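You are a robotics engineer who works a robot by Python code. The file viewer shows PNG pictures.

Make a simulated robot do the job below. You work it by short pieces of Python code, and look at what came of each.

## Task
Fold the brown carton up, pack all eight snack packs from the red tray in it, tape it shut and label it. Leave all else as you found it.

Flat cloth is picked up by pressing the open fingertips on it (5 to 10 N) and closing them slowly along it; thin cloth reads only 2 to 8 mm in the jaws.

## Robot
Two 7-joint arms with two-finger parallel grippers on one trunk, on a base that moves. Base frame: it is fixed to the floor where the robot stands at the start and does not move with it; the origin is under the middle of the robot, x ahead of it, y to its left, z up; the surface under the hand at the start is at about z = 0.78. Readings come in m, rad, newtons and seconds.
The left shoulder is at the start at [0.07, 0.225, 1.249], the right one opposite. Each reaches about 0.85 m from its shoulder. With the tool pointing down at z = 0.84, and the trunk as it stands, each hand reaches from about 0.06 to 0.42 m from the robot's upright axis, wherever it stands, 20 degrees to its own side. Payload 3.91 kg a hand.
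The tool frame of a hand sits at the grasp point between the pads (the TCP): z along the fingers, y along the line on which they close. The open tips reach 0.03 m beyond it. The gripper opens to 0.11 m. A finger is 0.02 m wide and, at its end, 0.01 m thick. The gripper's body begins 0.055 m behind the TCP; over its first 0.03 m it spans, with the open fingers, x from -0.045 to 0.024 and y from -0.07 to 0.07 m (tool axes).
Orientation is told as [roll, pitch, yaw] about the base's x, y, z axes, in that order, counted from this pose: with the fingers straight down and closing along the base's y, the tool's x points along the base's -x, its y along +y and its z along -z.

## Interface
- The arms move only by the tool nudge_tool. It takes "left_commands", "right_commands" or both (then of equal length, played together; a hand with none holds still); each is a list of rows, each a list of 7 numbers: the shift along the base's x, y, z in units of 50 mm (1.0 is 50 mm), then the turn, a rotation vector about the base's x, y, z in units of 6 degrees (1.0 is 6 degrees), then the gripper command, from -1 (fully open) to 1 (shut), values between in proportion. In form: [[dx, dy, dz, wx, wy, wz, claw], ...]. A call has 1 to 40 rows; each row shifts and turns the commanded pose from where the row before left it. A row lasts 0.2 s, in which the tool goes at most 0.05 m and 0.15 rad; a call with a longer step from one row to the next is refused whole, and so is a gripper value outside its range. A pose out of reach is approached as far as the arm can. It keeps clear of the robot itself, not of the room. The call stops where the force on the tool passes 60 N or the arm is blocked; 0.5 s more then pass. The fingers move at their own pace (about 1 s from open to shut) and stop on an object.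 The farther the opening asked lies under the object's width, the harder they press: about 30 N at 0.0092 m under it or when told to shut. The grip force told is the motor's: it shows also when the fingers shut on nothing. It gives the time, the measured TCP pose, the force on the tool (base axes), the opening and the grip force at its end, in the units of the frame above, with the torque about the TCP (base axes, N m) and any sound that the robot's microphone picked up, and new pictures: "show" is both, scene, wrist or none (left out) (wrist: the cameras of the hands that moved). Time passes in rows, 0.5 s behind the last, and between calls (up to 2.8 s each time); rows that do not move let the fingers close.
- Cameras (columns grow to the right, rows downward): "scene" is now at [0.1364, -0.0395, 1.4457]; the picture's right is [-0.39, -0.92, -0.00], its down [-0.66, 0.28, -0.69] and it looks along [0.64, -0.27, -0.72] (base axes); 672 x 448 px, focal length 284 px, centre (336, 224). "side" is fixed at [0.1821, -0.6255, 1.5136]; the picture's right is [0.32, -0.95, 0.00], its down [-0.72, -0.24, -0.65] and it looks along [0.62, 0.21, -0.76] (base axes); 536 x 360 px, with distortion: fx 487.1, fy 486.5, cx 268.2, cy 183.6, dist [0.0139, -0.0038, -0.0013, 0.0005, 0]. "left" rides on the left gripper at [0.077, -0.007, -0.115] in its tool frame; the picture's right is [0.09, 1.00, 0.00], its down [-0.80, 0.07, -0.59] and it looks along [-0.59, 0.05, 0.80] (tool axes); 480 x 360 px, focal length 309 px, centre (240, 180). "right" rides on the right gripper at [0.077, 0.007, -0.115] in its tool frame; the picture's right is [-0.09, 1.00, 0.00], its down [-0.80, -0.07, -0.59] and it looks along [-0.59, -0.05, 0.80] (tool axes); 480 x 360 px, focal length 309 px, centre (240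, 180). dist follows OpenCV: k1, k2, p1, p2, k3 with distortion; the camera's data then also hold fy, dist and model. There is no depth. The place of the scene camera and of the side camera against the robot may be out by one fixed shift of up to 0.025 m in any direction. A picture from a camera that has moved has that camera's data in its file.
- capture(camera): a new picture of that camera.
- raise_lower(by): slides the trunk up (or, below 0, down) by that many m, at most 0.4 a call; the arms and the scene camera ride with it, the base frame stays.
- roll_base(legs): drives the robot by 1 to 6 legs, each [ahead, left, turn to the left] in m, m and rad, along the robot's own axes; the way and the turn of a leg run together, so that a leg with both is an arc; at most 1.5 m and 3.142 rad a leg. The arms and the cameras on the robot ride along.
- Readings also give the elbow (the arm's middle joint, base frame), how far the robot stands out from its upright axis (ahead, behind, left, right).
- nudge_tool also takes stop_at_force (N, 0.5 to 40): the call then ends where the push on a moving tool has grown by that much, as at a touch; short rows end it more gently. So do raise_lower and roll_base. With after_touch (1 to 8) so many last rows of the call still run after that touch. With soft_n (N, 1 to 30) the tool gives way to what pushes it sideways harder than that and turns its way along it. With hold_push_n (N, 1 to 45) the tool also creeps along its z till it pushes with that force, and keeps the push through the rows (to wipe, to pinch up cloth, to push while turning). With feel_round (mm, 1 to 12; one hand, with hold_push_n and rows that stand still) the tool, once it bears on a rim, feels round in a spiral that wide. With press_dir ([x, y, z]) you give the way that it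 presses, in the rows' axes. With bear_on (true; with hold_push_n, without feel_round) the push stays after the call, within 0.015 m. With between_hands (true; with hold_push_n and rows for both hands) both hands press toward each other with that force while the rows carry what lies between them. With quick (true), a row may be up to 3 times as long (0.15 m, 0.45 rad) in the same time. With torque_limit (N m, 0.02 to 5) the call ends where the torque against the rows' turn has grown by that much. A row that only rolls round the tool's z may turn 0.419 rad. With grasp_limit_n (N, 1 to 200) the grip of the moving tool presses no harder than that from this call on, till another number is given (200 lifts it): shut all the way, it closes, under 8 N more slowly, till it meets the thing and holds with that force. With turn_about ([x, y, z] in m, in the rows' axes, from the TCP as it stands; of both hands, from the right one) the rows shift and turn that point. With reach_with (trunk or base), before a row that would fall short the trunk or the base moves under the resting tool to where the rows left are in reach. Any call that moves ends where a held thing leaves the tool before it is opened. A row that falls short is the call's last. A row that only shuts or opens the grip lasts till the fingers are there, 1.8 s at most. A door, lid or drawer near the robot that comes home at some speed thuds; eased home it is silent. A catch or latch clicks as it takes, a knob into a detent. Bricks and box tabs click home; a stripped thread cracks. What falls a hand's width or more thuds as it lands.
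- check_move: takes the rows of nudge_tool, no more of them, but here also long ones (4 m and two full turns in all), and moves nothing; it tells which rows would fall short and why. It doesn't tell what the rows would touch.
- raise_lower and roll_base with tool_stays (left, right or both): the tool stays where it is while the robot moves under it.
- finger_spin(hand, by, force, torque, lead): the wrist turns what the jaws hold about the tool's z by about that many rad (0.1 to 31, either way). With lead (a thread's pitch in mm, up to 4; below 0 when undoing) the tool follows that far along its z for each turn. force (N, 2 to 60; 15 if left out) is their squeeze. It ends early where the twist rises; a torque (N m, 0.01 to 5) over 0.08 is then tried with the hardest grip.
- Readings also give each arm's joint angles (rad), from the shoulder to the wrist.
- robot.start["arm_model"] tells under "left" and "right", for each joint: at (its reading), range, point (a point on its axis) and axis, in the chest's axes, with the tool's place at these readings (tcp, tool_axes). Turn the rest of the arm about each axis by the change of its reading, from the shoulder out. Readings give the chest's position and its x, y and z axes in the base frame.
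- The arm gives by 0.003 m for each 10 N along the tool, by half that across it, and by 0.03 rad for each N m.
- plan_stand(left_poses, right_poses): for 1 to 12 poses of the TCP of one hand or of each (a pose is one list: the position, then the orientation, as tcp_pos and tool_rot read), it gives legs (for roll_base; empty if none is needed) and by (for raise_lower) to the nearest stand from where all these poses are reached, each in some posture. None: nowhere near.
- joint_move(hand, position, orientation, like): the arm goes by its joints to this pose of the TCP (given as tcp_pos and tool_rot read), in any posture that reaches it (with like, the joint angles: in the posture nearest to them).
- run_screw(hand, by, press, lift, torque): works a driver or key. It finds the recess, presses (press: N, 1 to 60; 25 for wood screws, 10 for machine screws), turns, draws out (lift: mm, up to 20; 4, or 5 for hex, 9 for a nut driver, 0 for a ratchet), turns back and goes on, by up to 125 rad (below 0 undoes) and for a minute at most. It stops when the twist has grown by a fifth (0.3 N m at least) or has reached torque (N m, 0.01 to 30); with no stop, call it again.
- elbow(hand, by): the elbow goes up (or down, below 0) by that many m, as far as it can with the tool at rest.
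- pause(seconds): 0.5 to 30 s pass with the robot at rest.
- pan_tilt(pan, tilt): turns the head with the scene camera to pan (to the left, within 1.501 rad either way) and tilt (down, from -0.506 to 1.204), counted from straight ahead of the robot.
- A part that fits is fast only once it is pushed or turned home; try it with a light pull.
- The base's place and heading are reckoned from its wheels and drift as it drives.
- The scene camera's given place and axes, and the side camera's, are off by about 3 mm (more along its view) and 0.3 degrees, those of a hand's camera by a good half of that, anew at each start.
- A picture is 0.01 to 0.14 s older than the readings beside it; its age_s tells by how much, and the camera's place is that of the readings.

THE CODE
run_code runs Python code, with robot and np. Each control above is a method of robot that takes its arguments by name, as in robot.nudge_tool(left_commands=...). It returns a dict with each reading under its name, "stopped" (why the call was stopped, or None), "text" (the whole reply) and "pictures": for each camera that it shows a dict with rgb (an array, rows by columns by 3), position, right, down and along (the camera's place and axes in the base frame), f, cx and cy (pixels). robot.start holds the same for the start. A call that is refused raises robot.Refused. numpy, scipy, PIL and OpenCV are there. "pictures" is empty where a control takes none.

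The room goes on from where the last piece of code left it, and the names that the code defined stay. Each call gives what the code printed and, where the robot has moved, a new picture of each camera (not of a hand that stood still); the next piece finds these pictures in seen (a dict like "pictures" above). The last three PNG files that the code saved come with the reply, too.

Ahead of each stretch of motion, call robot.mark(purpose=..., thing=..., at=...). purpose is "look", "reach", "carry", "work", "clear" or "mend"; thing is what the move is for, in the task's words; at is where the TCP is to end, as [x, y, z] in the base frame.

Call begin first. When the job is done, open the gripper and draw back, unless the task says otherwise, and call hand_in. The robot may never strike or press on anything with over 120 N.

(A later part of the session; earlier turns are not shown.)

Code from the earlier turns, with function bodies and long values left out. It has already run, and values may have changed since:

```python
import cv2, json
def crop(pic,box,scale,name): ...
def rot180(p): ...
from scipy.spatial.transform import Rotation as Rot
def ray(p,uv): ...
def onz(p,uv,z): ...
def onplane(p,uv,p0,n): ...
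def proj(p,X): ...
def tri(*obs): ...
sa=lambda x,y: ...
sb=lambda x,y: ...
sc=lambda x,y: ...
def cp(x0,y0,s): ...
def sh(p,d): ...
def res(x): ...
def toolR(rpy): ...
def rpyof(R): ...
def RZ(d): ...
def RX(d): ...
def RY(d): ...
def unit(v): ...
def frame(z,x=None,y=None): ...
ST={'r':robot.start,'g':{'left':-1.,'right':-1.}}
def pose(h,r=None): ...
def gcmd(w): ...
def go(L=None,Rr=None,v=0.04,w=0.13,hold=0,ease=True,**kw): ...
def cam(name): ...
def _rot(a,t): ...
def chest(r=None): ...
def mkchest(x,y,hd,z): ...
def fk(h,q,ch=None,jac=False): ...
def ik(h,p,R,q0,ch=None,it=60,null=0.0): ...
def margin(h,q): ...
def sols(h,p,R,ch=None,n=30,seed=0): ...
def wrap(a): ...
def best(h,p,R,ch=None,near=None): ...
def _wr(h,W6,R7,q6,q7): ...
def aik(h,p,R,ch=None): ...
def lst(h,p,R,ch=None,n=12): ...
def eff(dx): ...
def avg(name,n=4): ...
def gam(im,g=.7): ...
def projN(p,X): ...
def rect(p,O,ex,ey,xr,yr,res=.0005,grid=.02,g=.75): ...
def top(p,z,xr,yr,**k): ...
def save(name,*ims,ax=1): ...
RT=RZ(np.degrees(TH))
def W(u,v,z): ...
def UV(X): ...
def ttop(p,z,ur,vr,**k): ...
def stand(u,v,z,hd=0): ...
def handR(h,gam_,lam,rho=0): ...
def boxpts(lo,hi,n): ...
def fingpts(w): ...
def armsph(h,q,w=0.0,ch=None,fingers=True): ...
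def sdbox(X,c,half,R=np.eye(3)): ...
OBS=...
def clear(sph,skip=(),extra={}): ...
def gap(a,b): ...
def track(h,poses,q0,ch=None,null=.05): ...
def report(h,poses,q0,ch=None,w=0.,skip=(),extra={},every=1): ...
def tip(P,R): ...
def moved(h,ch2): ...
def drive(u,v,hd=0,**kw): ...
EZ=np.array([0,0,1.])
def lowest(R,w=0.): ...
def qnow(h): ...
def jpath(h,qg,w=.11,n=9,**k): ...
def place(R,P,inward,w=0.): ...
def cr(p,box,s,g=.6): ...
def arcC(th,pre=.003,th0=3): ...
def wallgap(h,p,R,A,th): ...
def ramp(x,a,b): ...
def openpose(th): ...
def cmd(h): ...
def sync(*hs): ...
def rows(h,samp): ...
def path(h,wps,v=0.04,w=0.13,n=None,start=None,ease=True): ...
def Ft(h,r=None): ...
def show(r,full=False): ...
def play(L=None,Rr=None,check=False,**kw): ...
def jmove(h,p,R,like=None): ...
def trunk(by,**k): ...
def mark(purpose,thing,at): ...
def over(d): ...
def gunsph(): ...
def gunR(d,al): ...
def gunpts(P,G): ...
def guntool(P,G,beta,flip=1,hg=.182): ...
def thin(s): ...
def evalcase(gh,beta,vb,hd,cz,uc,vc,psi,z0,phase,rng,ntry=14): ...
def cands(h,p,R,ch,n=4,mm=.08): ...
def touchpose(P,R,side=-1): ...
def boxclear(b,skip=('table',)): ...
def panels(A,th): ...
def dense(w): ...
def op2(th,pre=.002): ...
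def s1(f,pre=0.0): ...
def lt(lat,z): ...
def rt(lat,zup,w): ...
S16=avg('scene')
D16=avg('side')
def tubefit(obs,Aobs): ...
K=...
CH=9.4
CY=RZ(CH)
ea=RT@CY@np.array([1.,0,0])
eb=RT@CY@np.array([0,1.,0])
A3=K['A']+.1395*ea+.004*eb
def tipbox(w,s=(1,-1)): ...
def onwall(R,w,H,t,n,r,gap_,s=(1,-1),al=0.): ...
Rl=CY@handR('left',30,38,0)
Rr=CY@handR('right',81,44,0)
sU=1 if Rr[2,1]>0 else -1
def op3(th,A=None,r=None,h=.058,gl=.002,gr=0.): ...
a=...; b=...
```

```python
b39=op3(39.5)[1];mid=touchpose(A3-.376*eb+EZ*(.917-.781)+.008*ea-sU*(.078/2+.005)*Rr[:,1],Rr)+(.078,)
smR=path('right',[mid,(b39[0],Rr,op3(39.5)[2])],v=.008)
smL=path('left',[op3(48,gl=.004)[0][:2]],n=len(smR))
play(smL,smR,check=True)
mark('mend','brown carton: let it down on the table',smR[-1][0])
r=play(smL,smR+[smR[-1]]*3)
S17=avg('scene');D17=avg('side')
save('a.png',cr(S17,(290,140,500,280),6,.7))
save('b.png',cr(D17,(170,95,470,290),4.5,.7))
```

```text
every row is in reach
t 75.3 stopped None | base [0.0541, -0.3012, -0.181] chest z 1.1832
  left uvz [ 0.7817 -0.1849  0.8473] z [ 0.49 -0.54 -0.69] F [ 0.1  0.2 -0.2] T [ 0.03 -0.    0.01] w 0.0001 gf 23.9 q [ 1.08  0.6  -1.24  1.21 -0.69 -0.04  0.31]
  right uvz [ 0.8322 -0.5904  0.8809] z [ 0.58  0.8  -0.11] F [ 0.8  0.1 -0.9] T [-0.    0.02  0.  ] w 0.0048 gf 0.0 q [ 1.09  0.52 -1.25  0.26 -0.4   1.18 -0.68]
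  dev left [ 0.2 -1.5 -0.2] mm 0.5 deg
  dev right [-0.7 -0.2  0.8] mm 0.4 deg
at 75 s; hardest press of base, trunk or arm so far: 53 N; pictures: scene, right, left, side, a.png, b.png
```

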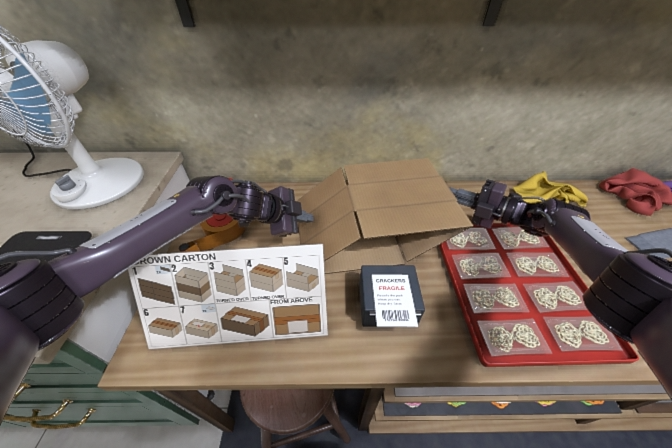

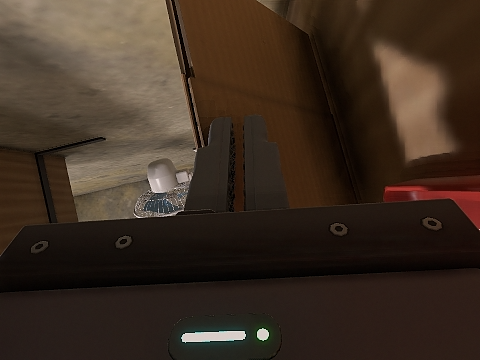

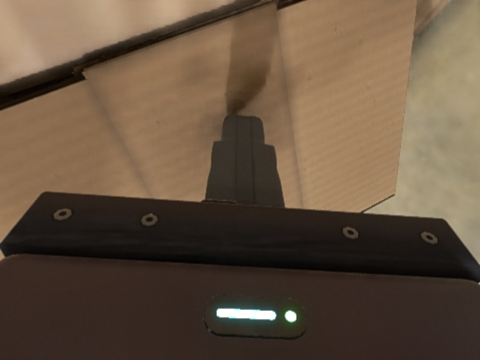

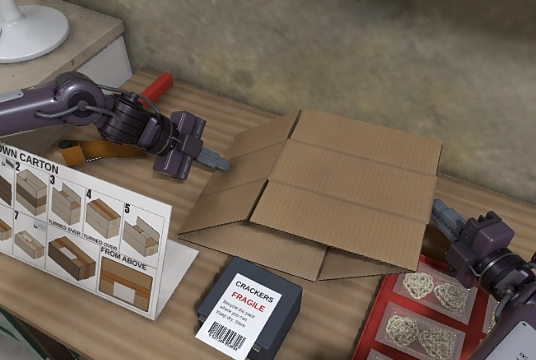

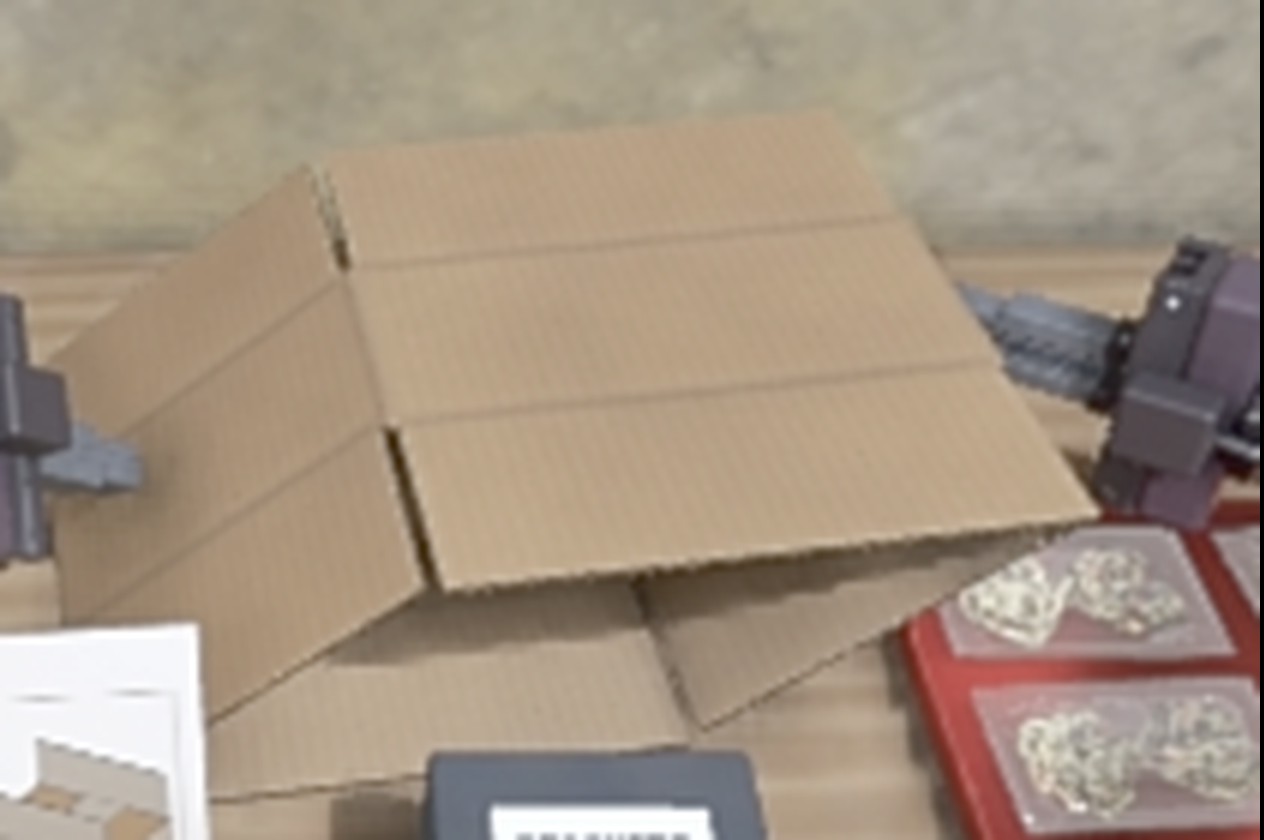

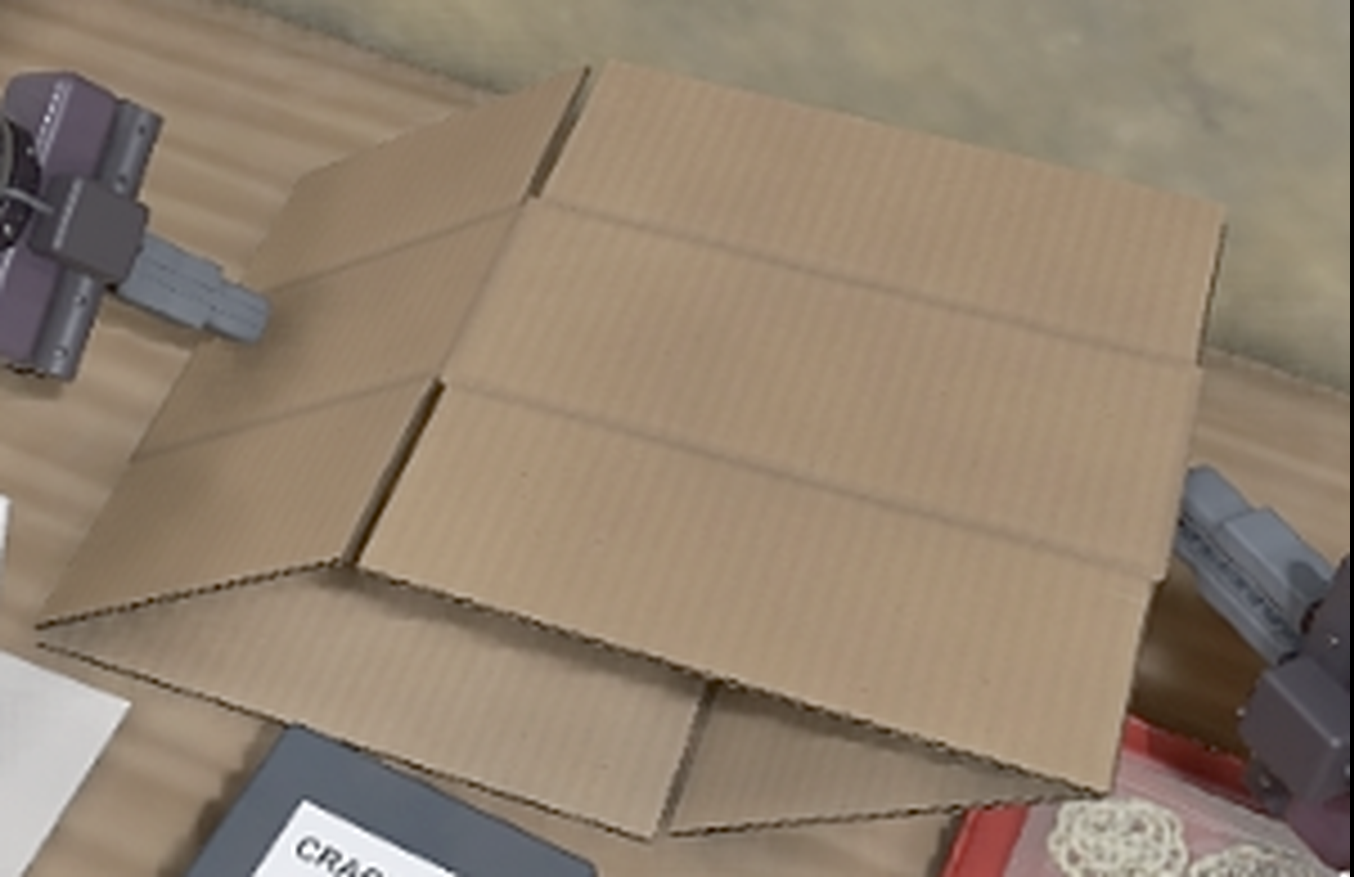

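```python
def op3s(th): 
    a=op3(max(th,47),gl=.003-.003*ramp(th,55,75))[0];b=op3(th)[1];return a,b
seq=[op3s(t) for t in(40.5,43,46,49.5,53,56.5,60,63.5,67,70,72,72,72)]
mark('work','brown carton: press it open between the hands',seq[-1][1][0])
r=play([s[0] for s in seq],[s[1] for s in seq])
```

```text
t 78.0 stopped None | base [0.0542, -0.3011, -0.181] chest z 1.1828
  left uvz [ 0.7754 -0.1625  0.8598] z [ 0.5  -0.54 -0.68] F [1.6 9.2 7.5] T [-0.02 -0.09  0.11] w 0.0001 gf 23.0 q [ 1.07  0.67 -1.22  1.28 -0.7  -0.04  0.33]
  right uvz [ 0.8195 -0.514   0.8827] z [ 0.59  0.8  -0.1 ] F [ 0.1 -5.8  2.5] T [ 0.4  -0.04 -0.12] w 0.0929 gf 1.5 q [ 0.87  0.63 -0.91  0.77 -0.51  0.79 -0.8 ]
  dev left [1.8 5.  2.5] mm 0.8 deg
  dev right [-0.2 -4.6  2. ] mm 0.6 deg
at 78 s; hardest press of base, trunk or arm so far: 53 N; pictures: scene, right, left, side
```

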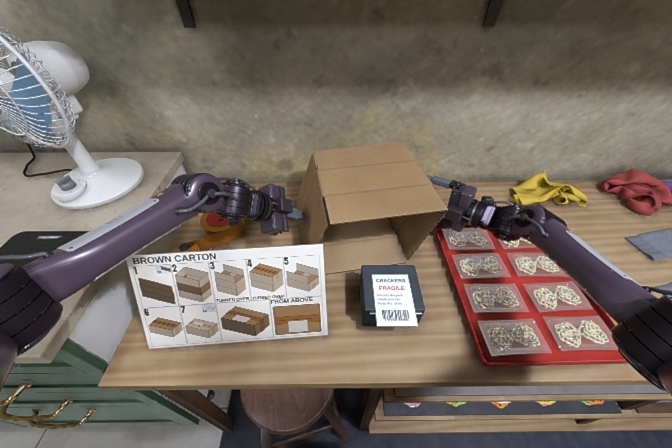

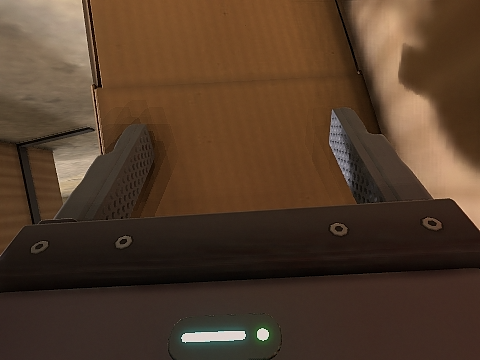

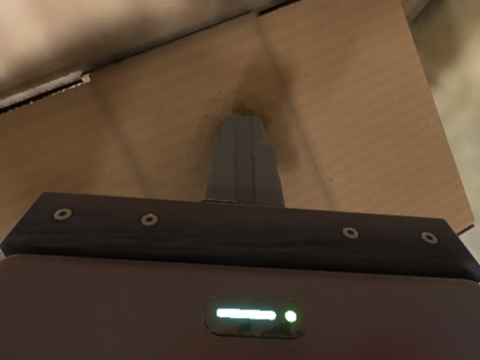

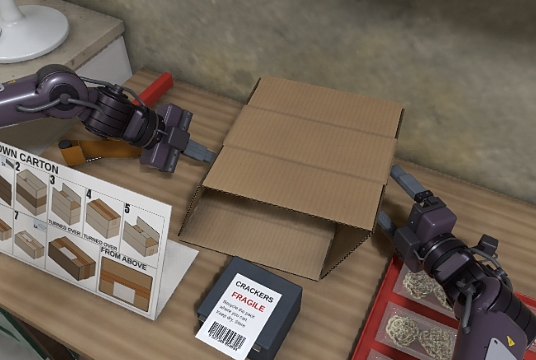

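```python
def op4(th,f):
    a,b,w=op3(th,r=.161,h=.0615-.010*ramp(th,60,90),gl=0.,gr=-.000)
    return (a[0]+EZ*.002*f,a[1],1.),(b[0]+EZ*.001*f,b[1],b[2])
seq=[op4(t,f) for t,f in((73,.4),(75.5,.8),(78.5,1),(81.5,1),(84.5,1),(87.5,1),(89.3,1),(90,1),(90,1),(90,1),(90,1))]
mark('work','brown carton: press it open between the hands',seq[-1][1][0])
r=play([s[0] for s in seq],[s[1] for s in seq])
S18=avg('scene');D18=avg('side')
save('a.png',cr(S18,(290,130,450,280),6,.7))
save('b.png',cr(D18,(160,50,420,300),4,.7))
```

```text
t 80.4 stopped None | base [0.0542, -0.3012, -0.181] chest z 1.1828
  left uvz [ 0.767  -0.1492  0.8573] z [ 0.49 -0.54 -0.69] F [-0.4  3.1  0. ] T [-0.    0.01 -0.01] w 0.0001 gf 23.3 q [ 1.06  0.72 -1.21  1.31 -0.72 -0.02  0.32]
  right uvz [ 0.8104 -0.462   0.8876] z [ 0.59  0.8  -0.11] F [ 0.5 -2.8  0.4] T [ 0.14  0.04 -0.04] w 0.1037 gf 0.1 q [ 0.79  0.63 -0.84  0.96 -0.48  0.62 -0.77]
  dev left [-0.9  0.2 -3.4] mm 0.4 deg
  dev right [-2.  -1.3 -2.1] mm 0.6 deg
at 80 s; hardest press of base, trunk or arm so far: 53 N; pictures: scene, right, left, side, a.png, b.png
```

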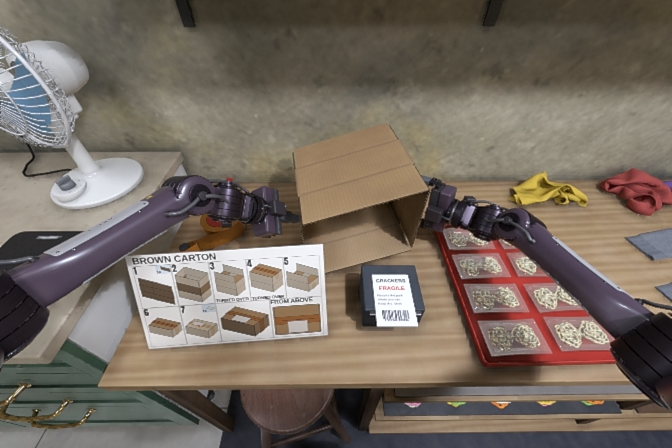

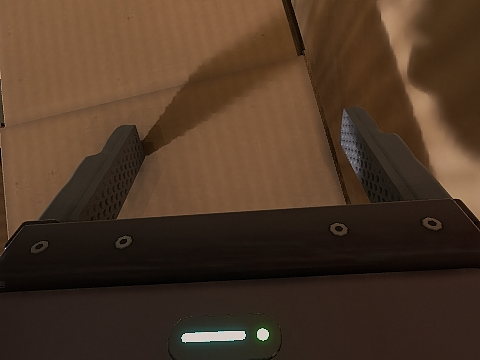

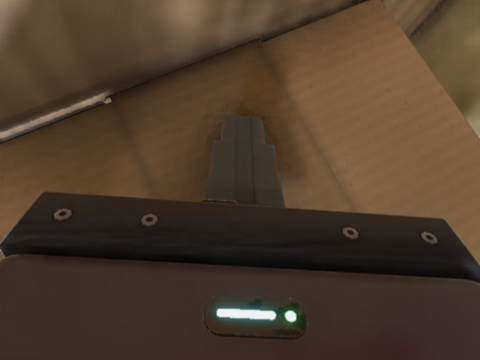

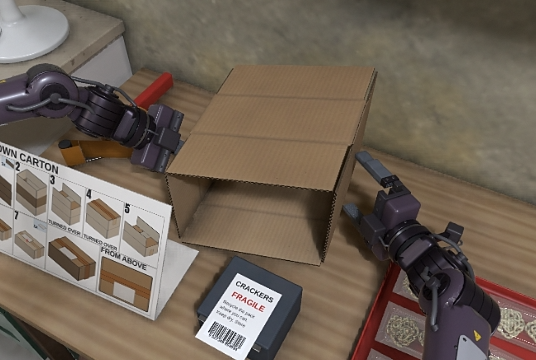

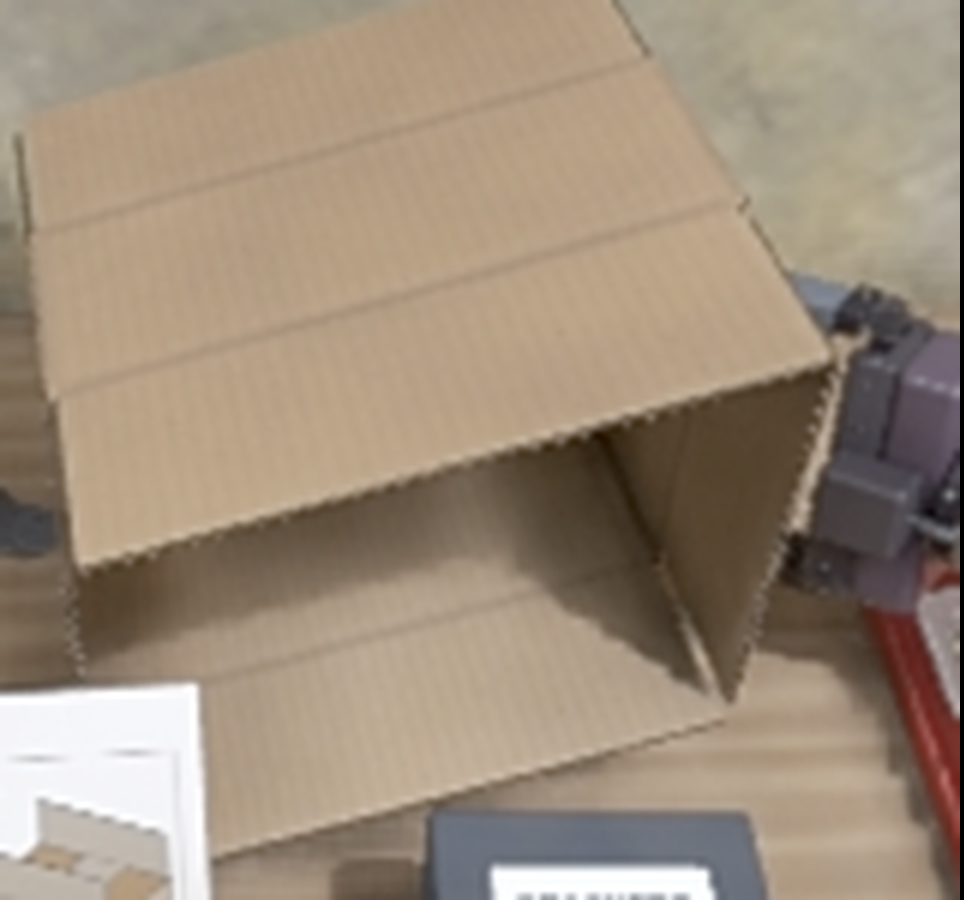

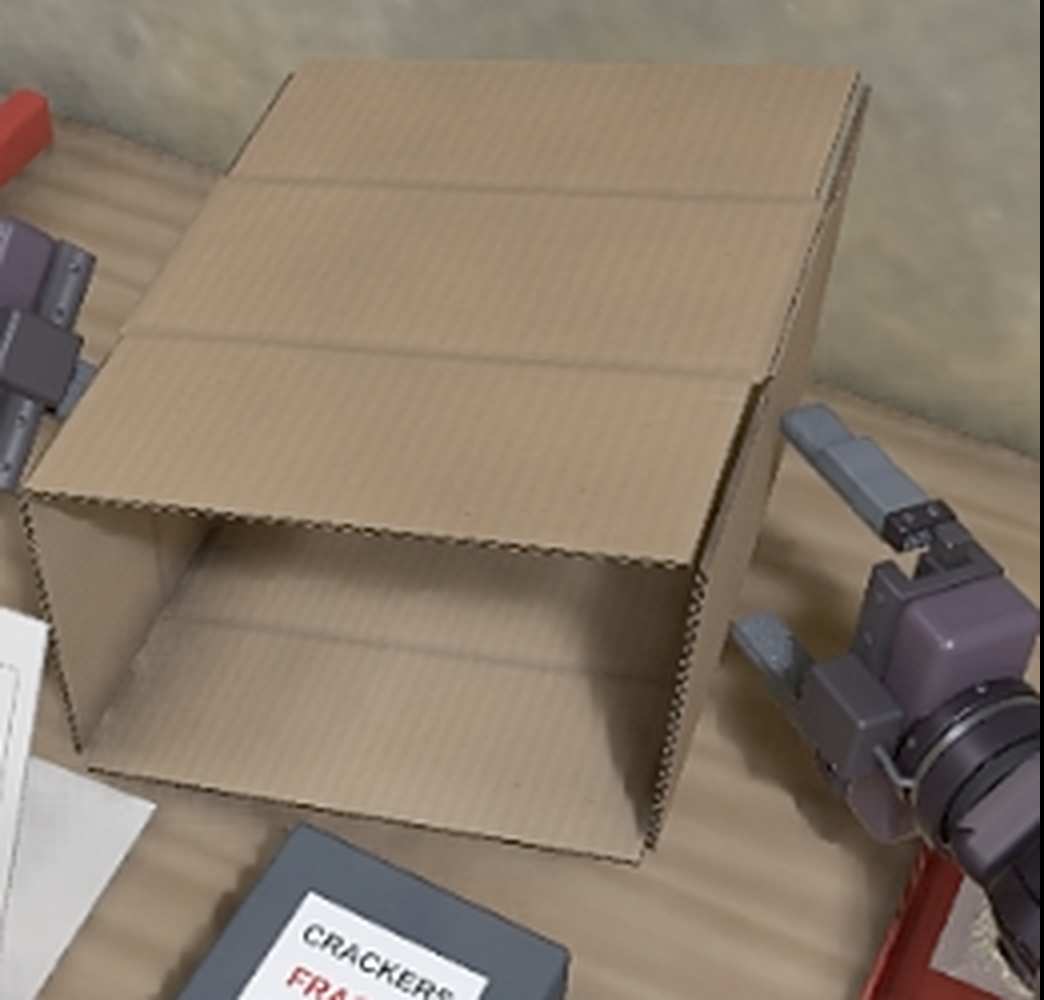

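```python
a=cp(290,130,6);b=cp(160,50,4)
save('a.png',cr(S18,(290,115,450,150),6,.7))
K=tubefit({'B':[(S18,a(80,574)),(D18,b(30,492))],'C':[(S18,a(830,362)),(D18,b(691,567))],'D':[(S18,a(724,721)),(D18,b(640,861))],'Bf':[(S18,a(26,119)),(D18,b(301,61))],'Cf':[(S18,(388.5,123.5)),(D18,b(858,69))]},onz(D18,b(89,769),.781))
R18=avg('right');L18=avg('left')
e=np.cross(EZ,unit((K['Cf']-K['C']+K['Bf']-K['B'])*[1,1,0]));P_,R_=pose('right');up=P_+R_@[-.008,sU*.053,.03];ax=np.cross(e,EZ)
save('b.png',rect(R18,up,ax,EZ,(-.09,.09),(-.14,.09),res=.0003,grid=.01,g=.6))
```

```text
B [ 0.6425 -0.2103  0.9597] [0.0011, 0.0011]
C [ 0.6841 -0.4529  1.0151] [0.0001, 0.0001]
D [ 0.6816 -0.4517  0.8365] [0.0003, 0.0003]
Bf [ 0.9127 -0.163   0.9652] [0.0006, 0.0006]
Cf [ 0.9495 -0.4076  1.0208] [0.0022, 0.0022]
A [ 0.6399 -0.2094  0.781 ]
axis 9.81145035341688
B A 89.6 0.179
C D 89.5 0.179
C B 12.7 0.252
D A 12.7 0.252
tip along 0.129 lat -0.250 z 0.829
tip along 0.147 lat -0.251 z 0.941
tip along 0.142 lat 0.012 z 0.841
{'B': (-0.001, 0.96), 'C': (-0.247, 1.015), 'D': (-0.246, 0.836), 'Bf': (-0.001, 0.965), 'Cf': (-0.248, 1.021), 'A': (0.0, 0.781)}
at 80 s; hardest press of base, trunk or arm so far: 53 N; pictures: a.png, b.png
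```

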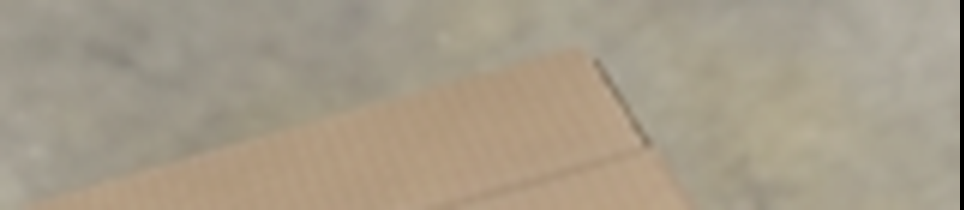

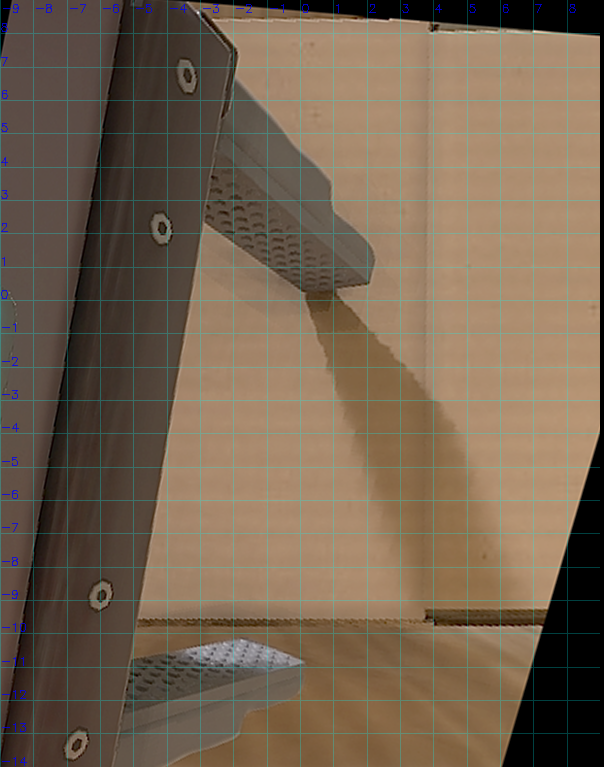

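```python
CH=9.6;CY=RZ(CH);ea=RT@CY@np.array([1.,0,0]);eb=RT@CY@np.array([0,1.,0])
pc,Rc=cmd('right');plc,Rlc=cmd('left')
def swing(deg,w):
    up=pc+Rc@[-.008,sU*(w/2+.004),.03];Q=Rot.from_rotvec(-np.radians(deg)*ea).as_matrix();return up+Q@(pc-up),Q@Rc,gcmd(w)
smR=[swing(1.5,.104),swing(3.2,.104),swing(3.5,.098),swing(3.7,.092),swing(4,.085),swing(4.2,.078),swing(4.4,.072),swing(4.4,.072),swing(4.4,.072),swing(4.4,.072),swing(2.2,.072),swing(0,.072)]
smL=[(plc+.0015*eb*ramp(i,2,8),Rlc,1.) for i in range(len(smR))]
for f in(.15,.4,.7,.92,1,1,1,1):
    smL.append((plc+.0015*eb+.043*f*EZ,Rlc,1.));smR.append((pc+.002*eb*f,Rc,gcmd(.072)))
mark('work','brown carton: clamp it square between the hands',smL[-1][0])
r=play(smL,smR)
S19=avg('scene');D19=avg('side');R19=avg('right');L19=avg('left')
```

```text
t 85.0 stopped None | base [0.0541, -0.3012, -0.181] chest z 1.1828
  left uvz [ 0.7671 -0.1474  0.903 ] z [ 0.49 -0.54 -0.69] F [0.2 0.3 0.1] T [-0.01 -0.01  0.05] w 0.0001 gf 23.5 q [ 1.12  0.74 -1.17  1.37 -0.8  -0.03  0.38]
  right uvz [ 0.812  -0.4584  0.8875] z [ 0.59  0.8  -0.11] F [ 0.2 -0.2 -0.6] T [0.01 0.02 0.01] w 0.0716 gf 0.1 q [ 0.79  0.63 -0.85  0.96 -0.47  0.61 -0.77]
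  dev left [-0.6  0.5 -0.7] mm 0.3 deg
  dev right [-0.   0.3 -2.2] mm 0.1 deg
at 85 s; hardest press of base, trunk or arm so far: 53 N; pictures: scene, right, left, side
```

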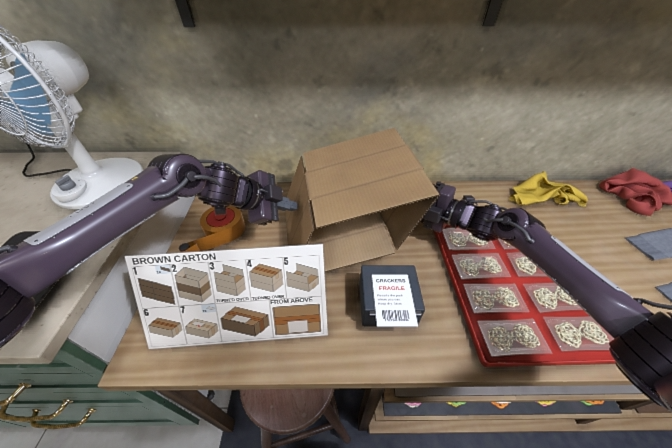

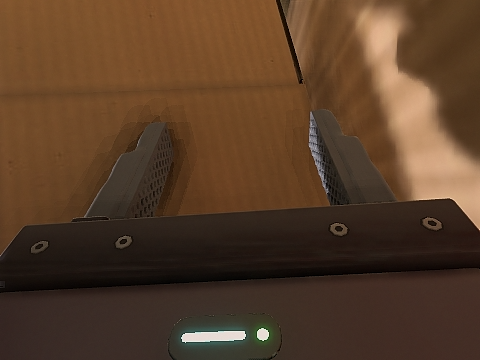

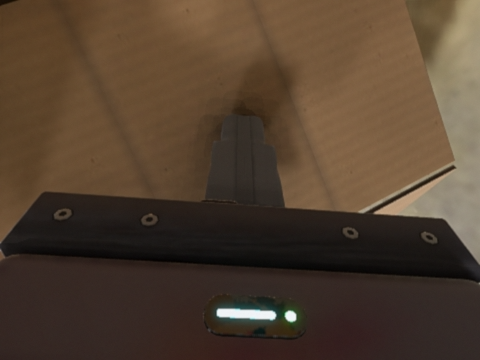

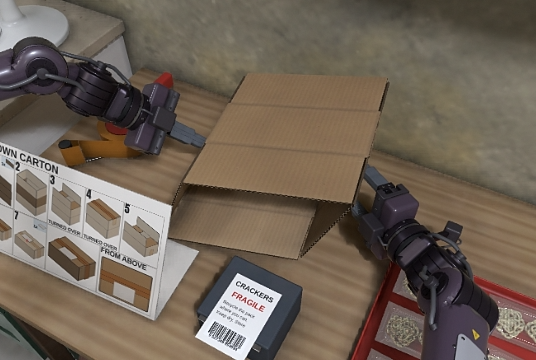

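```python
save('a.png',cr(S19,(275,120,455,285),6,.7))
save('b.png',cr(D19,(155,60,410,275),4.5,.7))
```

```text
at 85 s; hardest press of base, trunk or arm so far: 53 N; pictures: a.png, b.png
```

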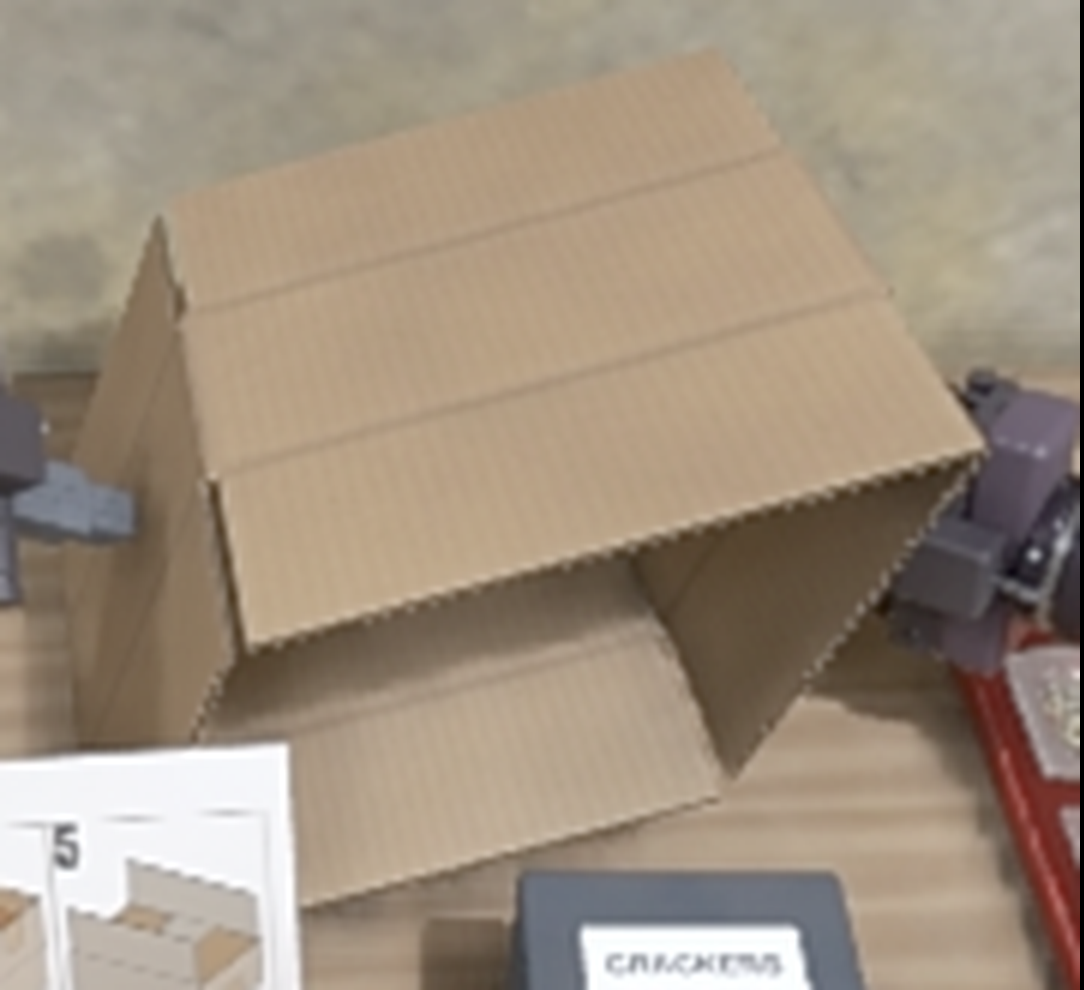

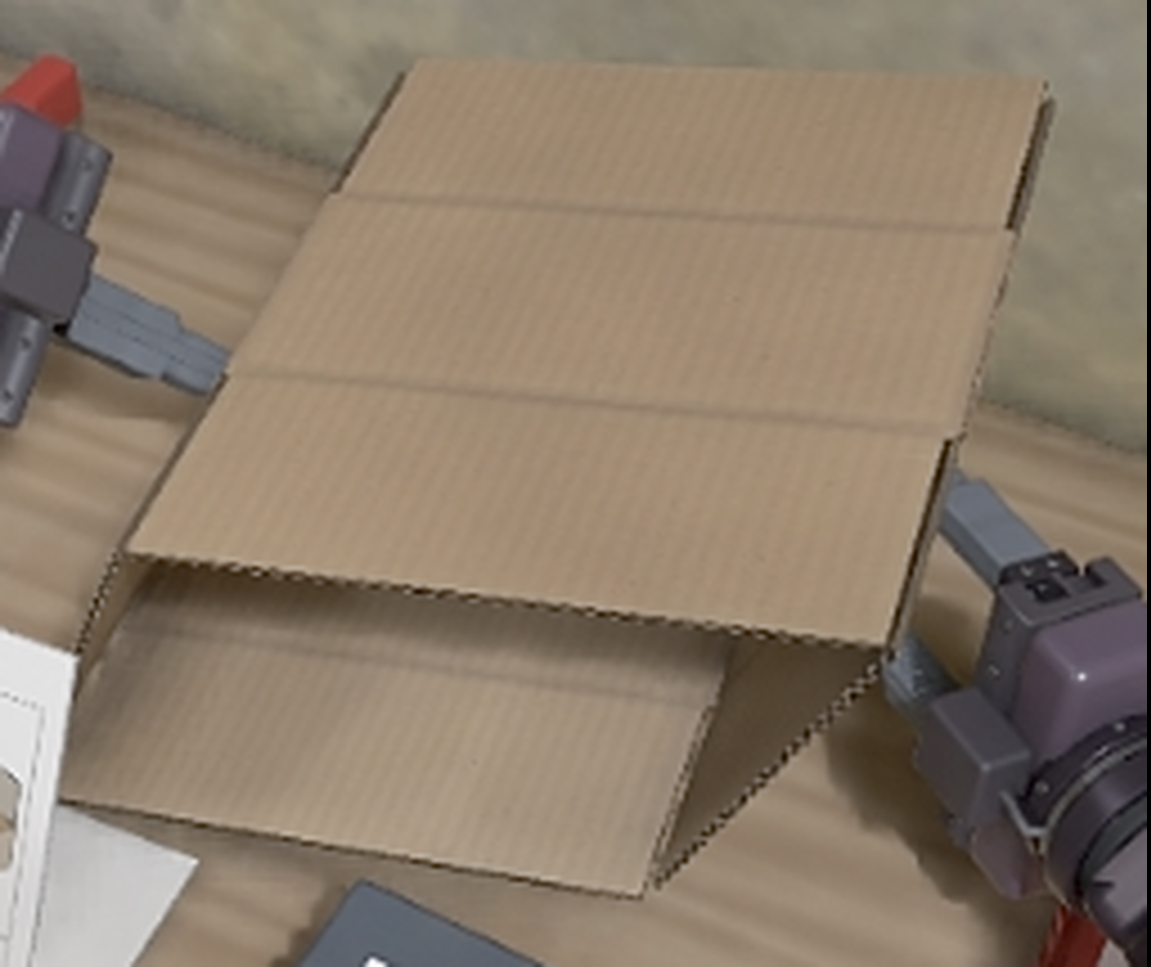

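```python
a=cp(275,120,6);b=cp(155,60,4.5)
K={}
for k,o in{'B':[(S19,a(251,648)),(D19,b(130,553))],'C':[(S19,a(985,447)),(D19,b(885,647))],'D':[(S19,a(718,796)),(D19,b(642,896))],'Bf':[(S19,a(171,199)),(D19,b(417,59))],'Cf':[(S19,a(710,47)),(D19,b(1046,81))]}.items():
    X,e=tri(*o);K[k]=X;print(k,UV(X),e)
ax=unit((K['Cf']-K['C']+K['Bf']-K['B'])*[1,1,0]);print(np.degrees(np.arctan2(*UV(ax)[[1,0]])))
bc=unit(K['C']-K['B']);print('top tilt',np.degrees(np.arcsin(bc[2])),'wall',np.degrees(np.arcsin(unit(K['C']-K['D'])[2])))
K['A']=K['B']+K['D']-K['C'];print(UV(K['A']))
nt=unit(np.cross(bc,ax));print(nt)
for dv in(.09,.13):
  for yaw in(0,20,35):
    z=np.cos(np.radians(yaw))*ax+np.sin(np.radians(yaw))*bc
    for sx in(1,-1):
        R=frame(z,y=sx*nt);p=K['B']+dv*bc+.018*ax
        q,m,E=best('left',p,R,near=qnow('left'))
        if q is not None: print(dv,yaw,sx,'cam side',UV(R[:,0]).round(1),q.round(2),round(m,2),clear(armsph('left',q,.04)),round(gap(armsph('left',q,.04),armsph('right',qnow('right'),.07)),3))
```

```text
B [ 0.6449 -0.2366  0.9501] [0.0007, 0.0007]
C [ 0.6894 -0.4789  1.0004] [0.0002, 0.0002]
D [ 0.6786 -0.4144  0.8301] [0.0001, 0.0001]
Bf [ 0.9181 -0.1856  0.9521] [0.0008, 0.0008]
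Cf [ 0.9708 -0.4263  0.9962] [0.001, 0.001]
10.593075212895132
top tilt 11.537930992522607 wall 68.99499838418451
[ 0.6342 -0.1721  0.7798]
[-0.0003  0.2     0.9798]
0.09 0 1 cam side [-0.2  1.  -0.2] [ 1.45  0.11 -1.97  1.63 -0.45 -1.75  1.07] 0.21 (0.013, 'card') 0.143
0.09 0 -1 cam side [ 0.2 -1.   0.2] [ 1.38  0.09 -1.84  1.58 -0.84 -1.78 -1.8 ] 0.19 (0.039, 'card') 0.142
0.09 20 1 cam side [ 0.2  1.  -0.2] [ 0.55  0.26 -1.32  1.68  1.06 -0.47 -1.11] 0.36 (0.0, 'card') 0.142
0.09 20 -1 cam side [-0.2 -1.   0.2] [ 0.6   0.27 -1.38  1.67  1.1  -0.5   2.07] 0.37 (0.013, 'card') 0.142
0.09 35 1 cam side [ 0.4  0.9 -0.2] [ 0.61  0.46 -1.34  1.76  0.77 -0.33 -0.85] 0.56 (-0.004, 'card') 0.138
0.09 35 -1 cam side [-0.4 -0.9  0.2] [ 0.4   0.38 -1.07  1.77  0.6  -0.24  2.13] 0.48 (-0.004, 'card') 0.138
0.13 0 1 cam side [-0.2  1.  -0.2] [ 1.44  0.01 -1.96  1.52 -0.33 -1.73  0.93] 0.11 (0.028, 'card') 0.112
0.13 0 -1 cam side [ 0.2 -1.   0.2] [ 1.4  -0.01 -1.85  1.47 -0.7  -1.74 -1.93] 0.09 (0.042, 'disp') 0.112
0.13 20 1 cam side [ 0.2  1.  -0.2] [ 0.77  0.17 -1.54  1.55  1.18 -0.63 -1.  ] 0.27 (0.001, 'card') 0.104
0.13 20 -1 cam side [-0.2 -1.   0.2] [ 0.73  0.17 -1.5   1.55  1.17 -0.6   2.12] 0.27 (0.039, 'label') 0.104
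0.13 35 1 cam side [ 0.4  0.9 -0.2] [ 0.71  0.35 -1.43  1.67  0.82 -0.4  -0.83] 0.45 (-0.002, 'card') 0.1
0.13 35 -1 cam side [-0.4 -0.9  0.2] [ 0.65  0.34 -1.36  1.67  0.78 -0.37  2.27] 0.44 (0.016, 'card') 0.1
at 85 s; hardest press of base, trunk or arm so far: 53 N; pictures: none, as the robot has not moved
```

```python
def tubeobs(K,ax):
    o={}
    for k,(p,q) in{'AB':('A','B'),'BC':('B','C'),'CD':('D','C'),'DA':('A','D')}.items():
        p,q=K[p],K[q];e=unit(q-p);o[k]=(UV((p+q)/2+.14*ax),[.14,np.linalg.norm(q-p)/2+.003,.001],RT.T@np.c_[ax,e,np.cross(ax,e)])
    return o
TO=tubeobs(K,ax)
def flapgrip(Hn,axx,ntt,bcc,kap,yaw=15,d=.068):
    k=np.radians(kap);f=axx*np.cos(k)-ntt*np.sin(k);y=ntt*np.cos(k)+axx*np.sin(k)
    return Hn-d*f,frame(np.cos(np.radians(yaw))*f+np.sin(np.radians(yaw))*bcc,y=y)
Hn0=K['B']+.115*bc+.087*ax
pp,Rp=flapgrip(Hn0,ax,nt,bc,25,18)
pl,Rl=cmd('left');print(np.degrees(Rot.from_matrix(Rp@Rl.T).magnitude()))
Rmid=Rot.from_rotvec(.5*Rot.from_matrix(Rp@Rl.T).as_rotvec()).as_matrix()@Rl
wp=[(pl+.02*eb+.05*EZ,Rl,0),(W(.70,-.17,1.05),Rmid,.02),(W(.615,-.30,1.06),Rp,.08),(pp-.065*ax-.003*nt+.0*bc,Rp,.09),(pp,Rp,.09)]
smL=path('left',wp);rs=armsph('right',qnow('right'),.07)
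t=track('left',[s[:2] for s in smL],qnow('left'))
for (q,e),s in zip(t,smL):
    sp=armsph('left',q,.055*(1-s[2]));print(UV(s[0]).round(2),q.round(2),round(margin('left',q),2),clear(sp),clear(sp,list(OBS),TO),round(gap(sp,rs),3))
play(smL,check=True);
```

```text
38.302735095255215
[ 0.77 -0.14  0.92] [ 1.14  0.78 -1.15  1.41 -0.85 -0.03  0.41] 0.62 (0.067, 'card') (0.024, 'AB') 0.268
[ 0.76 -0.13  0.96] [ 1.18  0.83 -1.12  1.47 -0.9  -0.03  0.45] 0.56 (0.076, 'card') (0.048, 'AB') 0.28
[ 0.74 -0.14  0.99] [ 1.17  0.89 -1.09  1.68 -0.86 -0.18  0.55] 0.6 (0.063, 'card') (0.047, 'BC') 0.276
[ 0.72 -0.16  1.02] [ 1.17  0.93 -1.07  1.85 -0.85 -0.34  0.63] 0.62 (0.062, 'card') (0.057, 'BC') 0.276
[ 0.7  -0.17  1.05] [ 1.2   0.94 -1.06  1.99 -0.87 -0.5   0.72] 0.52 (0.068, 'card') (0.075, 'AB') 0.28
[ 0.68 -0.21  1.05] [ 1.19  0.88 -1.09  2.09 -0.86 -0.7   0.78] 0.42 (0.059, 'card') (0.061, 'AB') 0.26
[ 0.66 -0.24  1.06] [ 1.2   0.78 -1.14  2.15 -0.87 -0.92  0.83] 0.36 (0.058, 'card') (0.053, 'BC') 0.236
[ 0.63 -0.27  1.06] [ 1.19  0.65 -1.18  2.18 -0.93 -1.15  0.9 ] 0.33 (0.065, 'card') (0.045, 'BC') 0.216
[ 0.62 -0.3   1.06] [ 1.17  0.51 -1.22  2.16 -0.96 -1.35  0.93] 0.35 (0.074, 'card') (0.045, 'BC') 0.199
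[ 0.62 -0.33  1.02] [ 1.35  0.46 -1.5   2.08 -0.77 -1.34  1.  ] 0.43 (0.077, 'card') (0.03, 'BC') 0.175
[ 0.63 -0.35  1.  ] [ 1.45  0.37 -1.69  1.98 -0.65 -1.31  1.04] 0.53 (0.058, 'card') (0.037, 'BC') 0.151
[ 0.67 -0.34  1.  ] [ 1.57  0.37 -1.79  1.9  -0.56 -1.18  1.05] 0.62 (0.025, 'card') (0.017, 'BC') 0.131
[ 0.69 -0.34  1.  ] [ 1.61  0.37 -1.83  1.85 -0.52 -1.12  1.04] 0.66 (0.018, 'card') (0.007, 'BC') 0.123
every row is in reach
at 85 s; hardest press of base, trunk or arm so far: 53 N; pictures: scene, side
```

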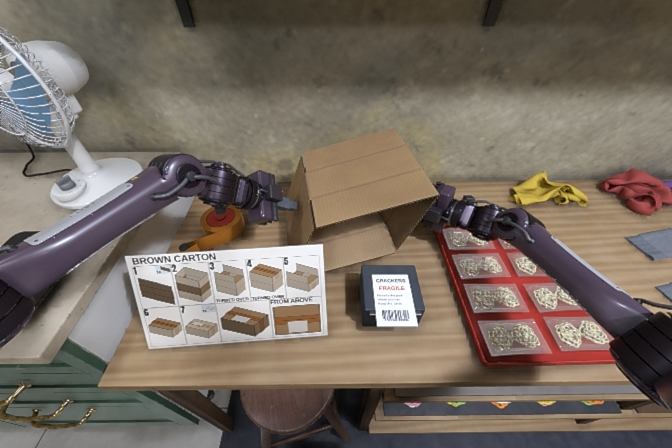

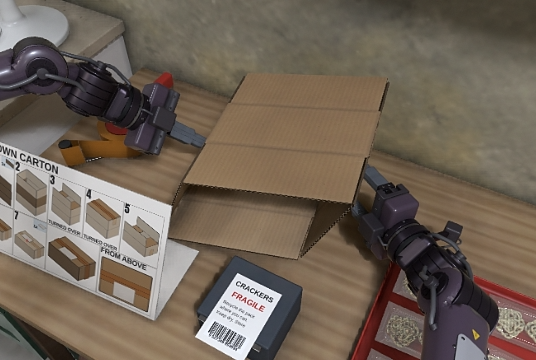

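```python
smL=path('left',wp[:4])
mark('reach','brown carton, top flap',pp)
r=play(smL)
S20=avg('scene');D20=avg('side');L20=avg('left')
im=cr(D20,(155,60,410,275),4.5,.7)
for k in('B','C','D'):
    x,y=(proj(D20,K[k])+.5-[155,60])*4.5;cv2.circle(im,(int(x),int(y)),6,(255,0,0),2)
save('b.png',im)
```

```text
t 88.4 stopped None | base [0.0541, -0.3012, -0.181] chest z 1.1838
  left uvz [ 0.6246 -0.3519  0.9967] z [ 0.92 -0.21 -0.33] F [-0.7 -0.5 -0.1] T [ 0.02 -0.04  0.  ] w 0.0895 gf 0.0 q [ 1.42  0.37 -1.68  1.98 -0.62 -1.34  1.01]
  right uvz [ 0.8119 -0.4588  0.8873] z [ 0.59  0.8  -0.11] F [-0.6 -0.1 -1.2] T [0.02 0.   0.  ] w 0.0716 gf 0.0 q [ 0.79  0.62 -0.85  0.96 -0.47  0.61 -0.77]
  dev left [-0.8 -2.2 -1.6] mm 0.5 deg
at 88 s; hardest press of base, trunk or arm so far: 53 N; pictures: scene, left, side, b.png
```

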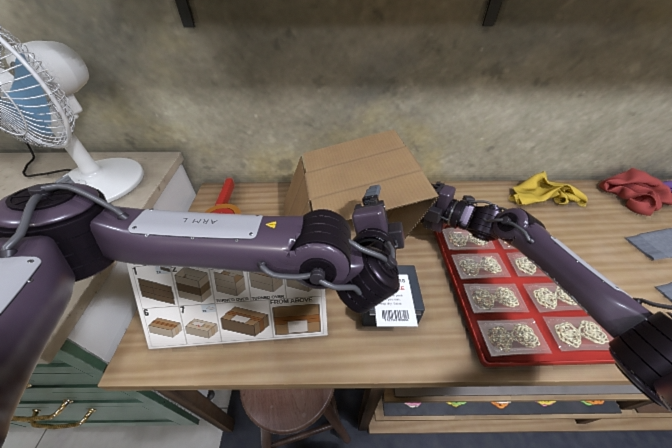

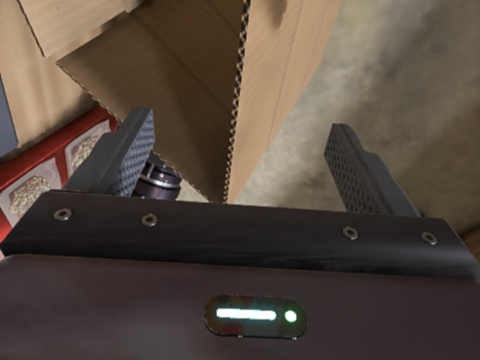

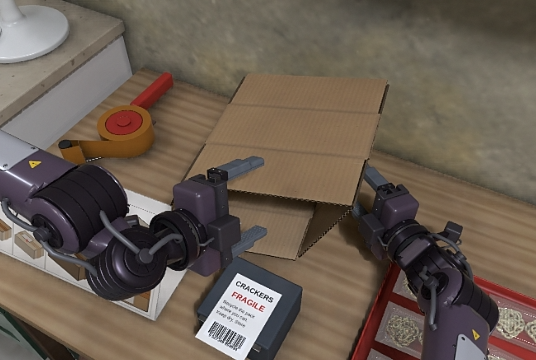

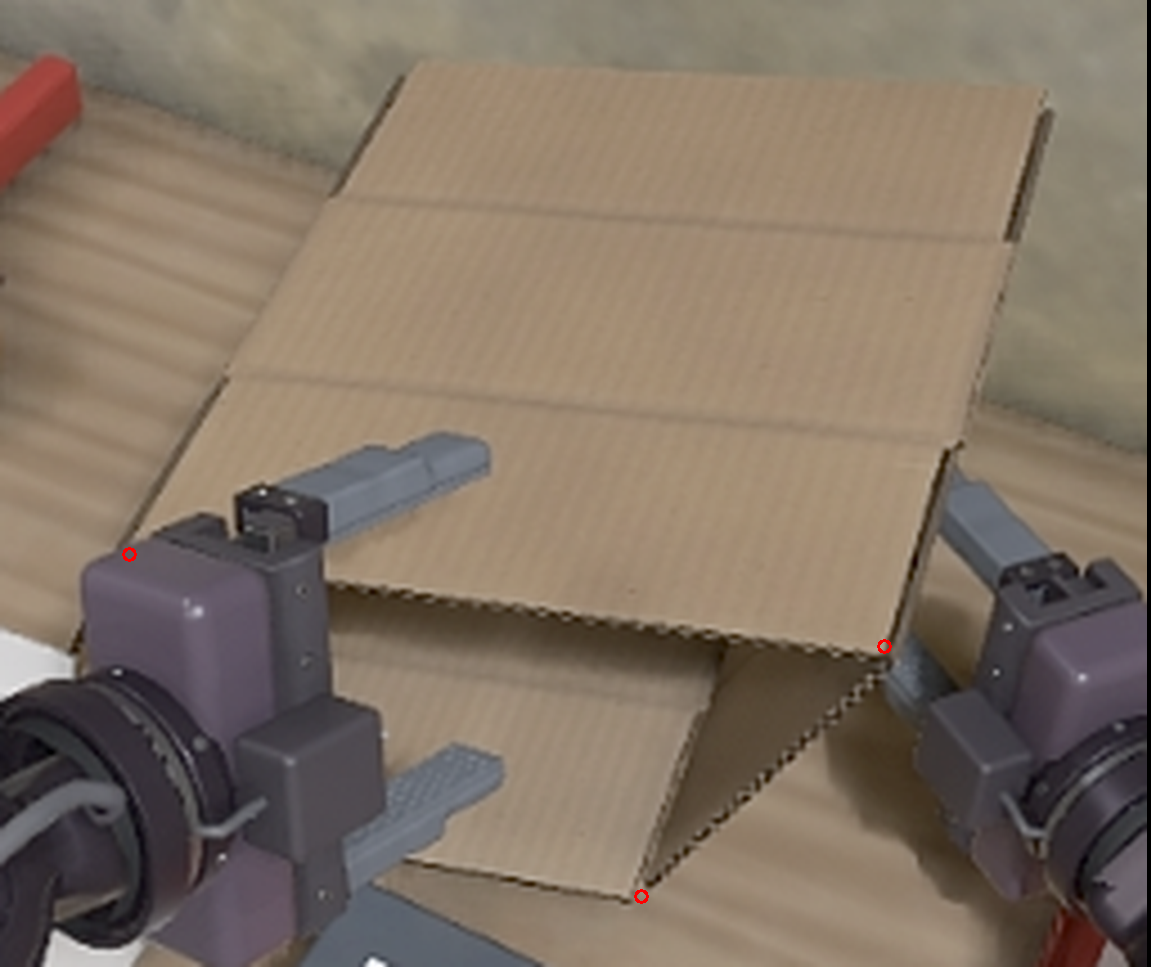

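```python
pp2=pp-.003*nt
smL=path('left',[(pp2,Rp,.088)],v=.02)
smL+=[(pp2,Rp,gcmd(w)) for w in(.07,.05,.03,.012,0,0,0,0,0,0)]
mark('reach','brown carton, top flap',pp2)
r=play(smL)
```

```text
t 97.6 stopped None | base [0.0541, -0.3012, -0.181] chest z 1.1833
  left uvz [ 0.6883 -0.3377  0.9967] z [ 0.92 -0.22 -0.33] F [0.7 0.3 0.3] T [ 0.11 -0.27  0.04] w 0.0055 gf 6.5 q [ 1.59  0.37 -1.85  1.84 -0.43 -1.13  0.97]
  right uvz [ 0.8118 -0.4588  0.8874] z [ 0.59  0.8  -0.11] F [-0.5 -0.4 -0.7] T [ 0.02 -0.05  0.01] w 0.0715 gf 0.0 q [ 0.79  0.62 -0.85  0.96 -0.47  0.62 -0.78]
  dev left [-1.  -0.  -1.6] mm 0.5 deg
at 98 s; hardest press of base, trunk or arm so far: 53 N; pictures: scene, left, side
```

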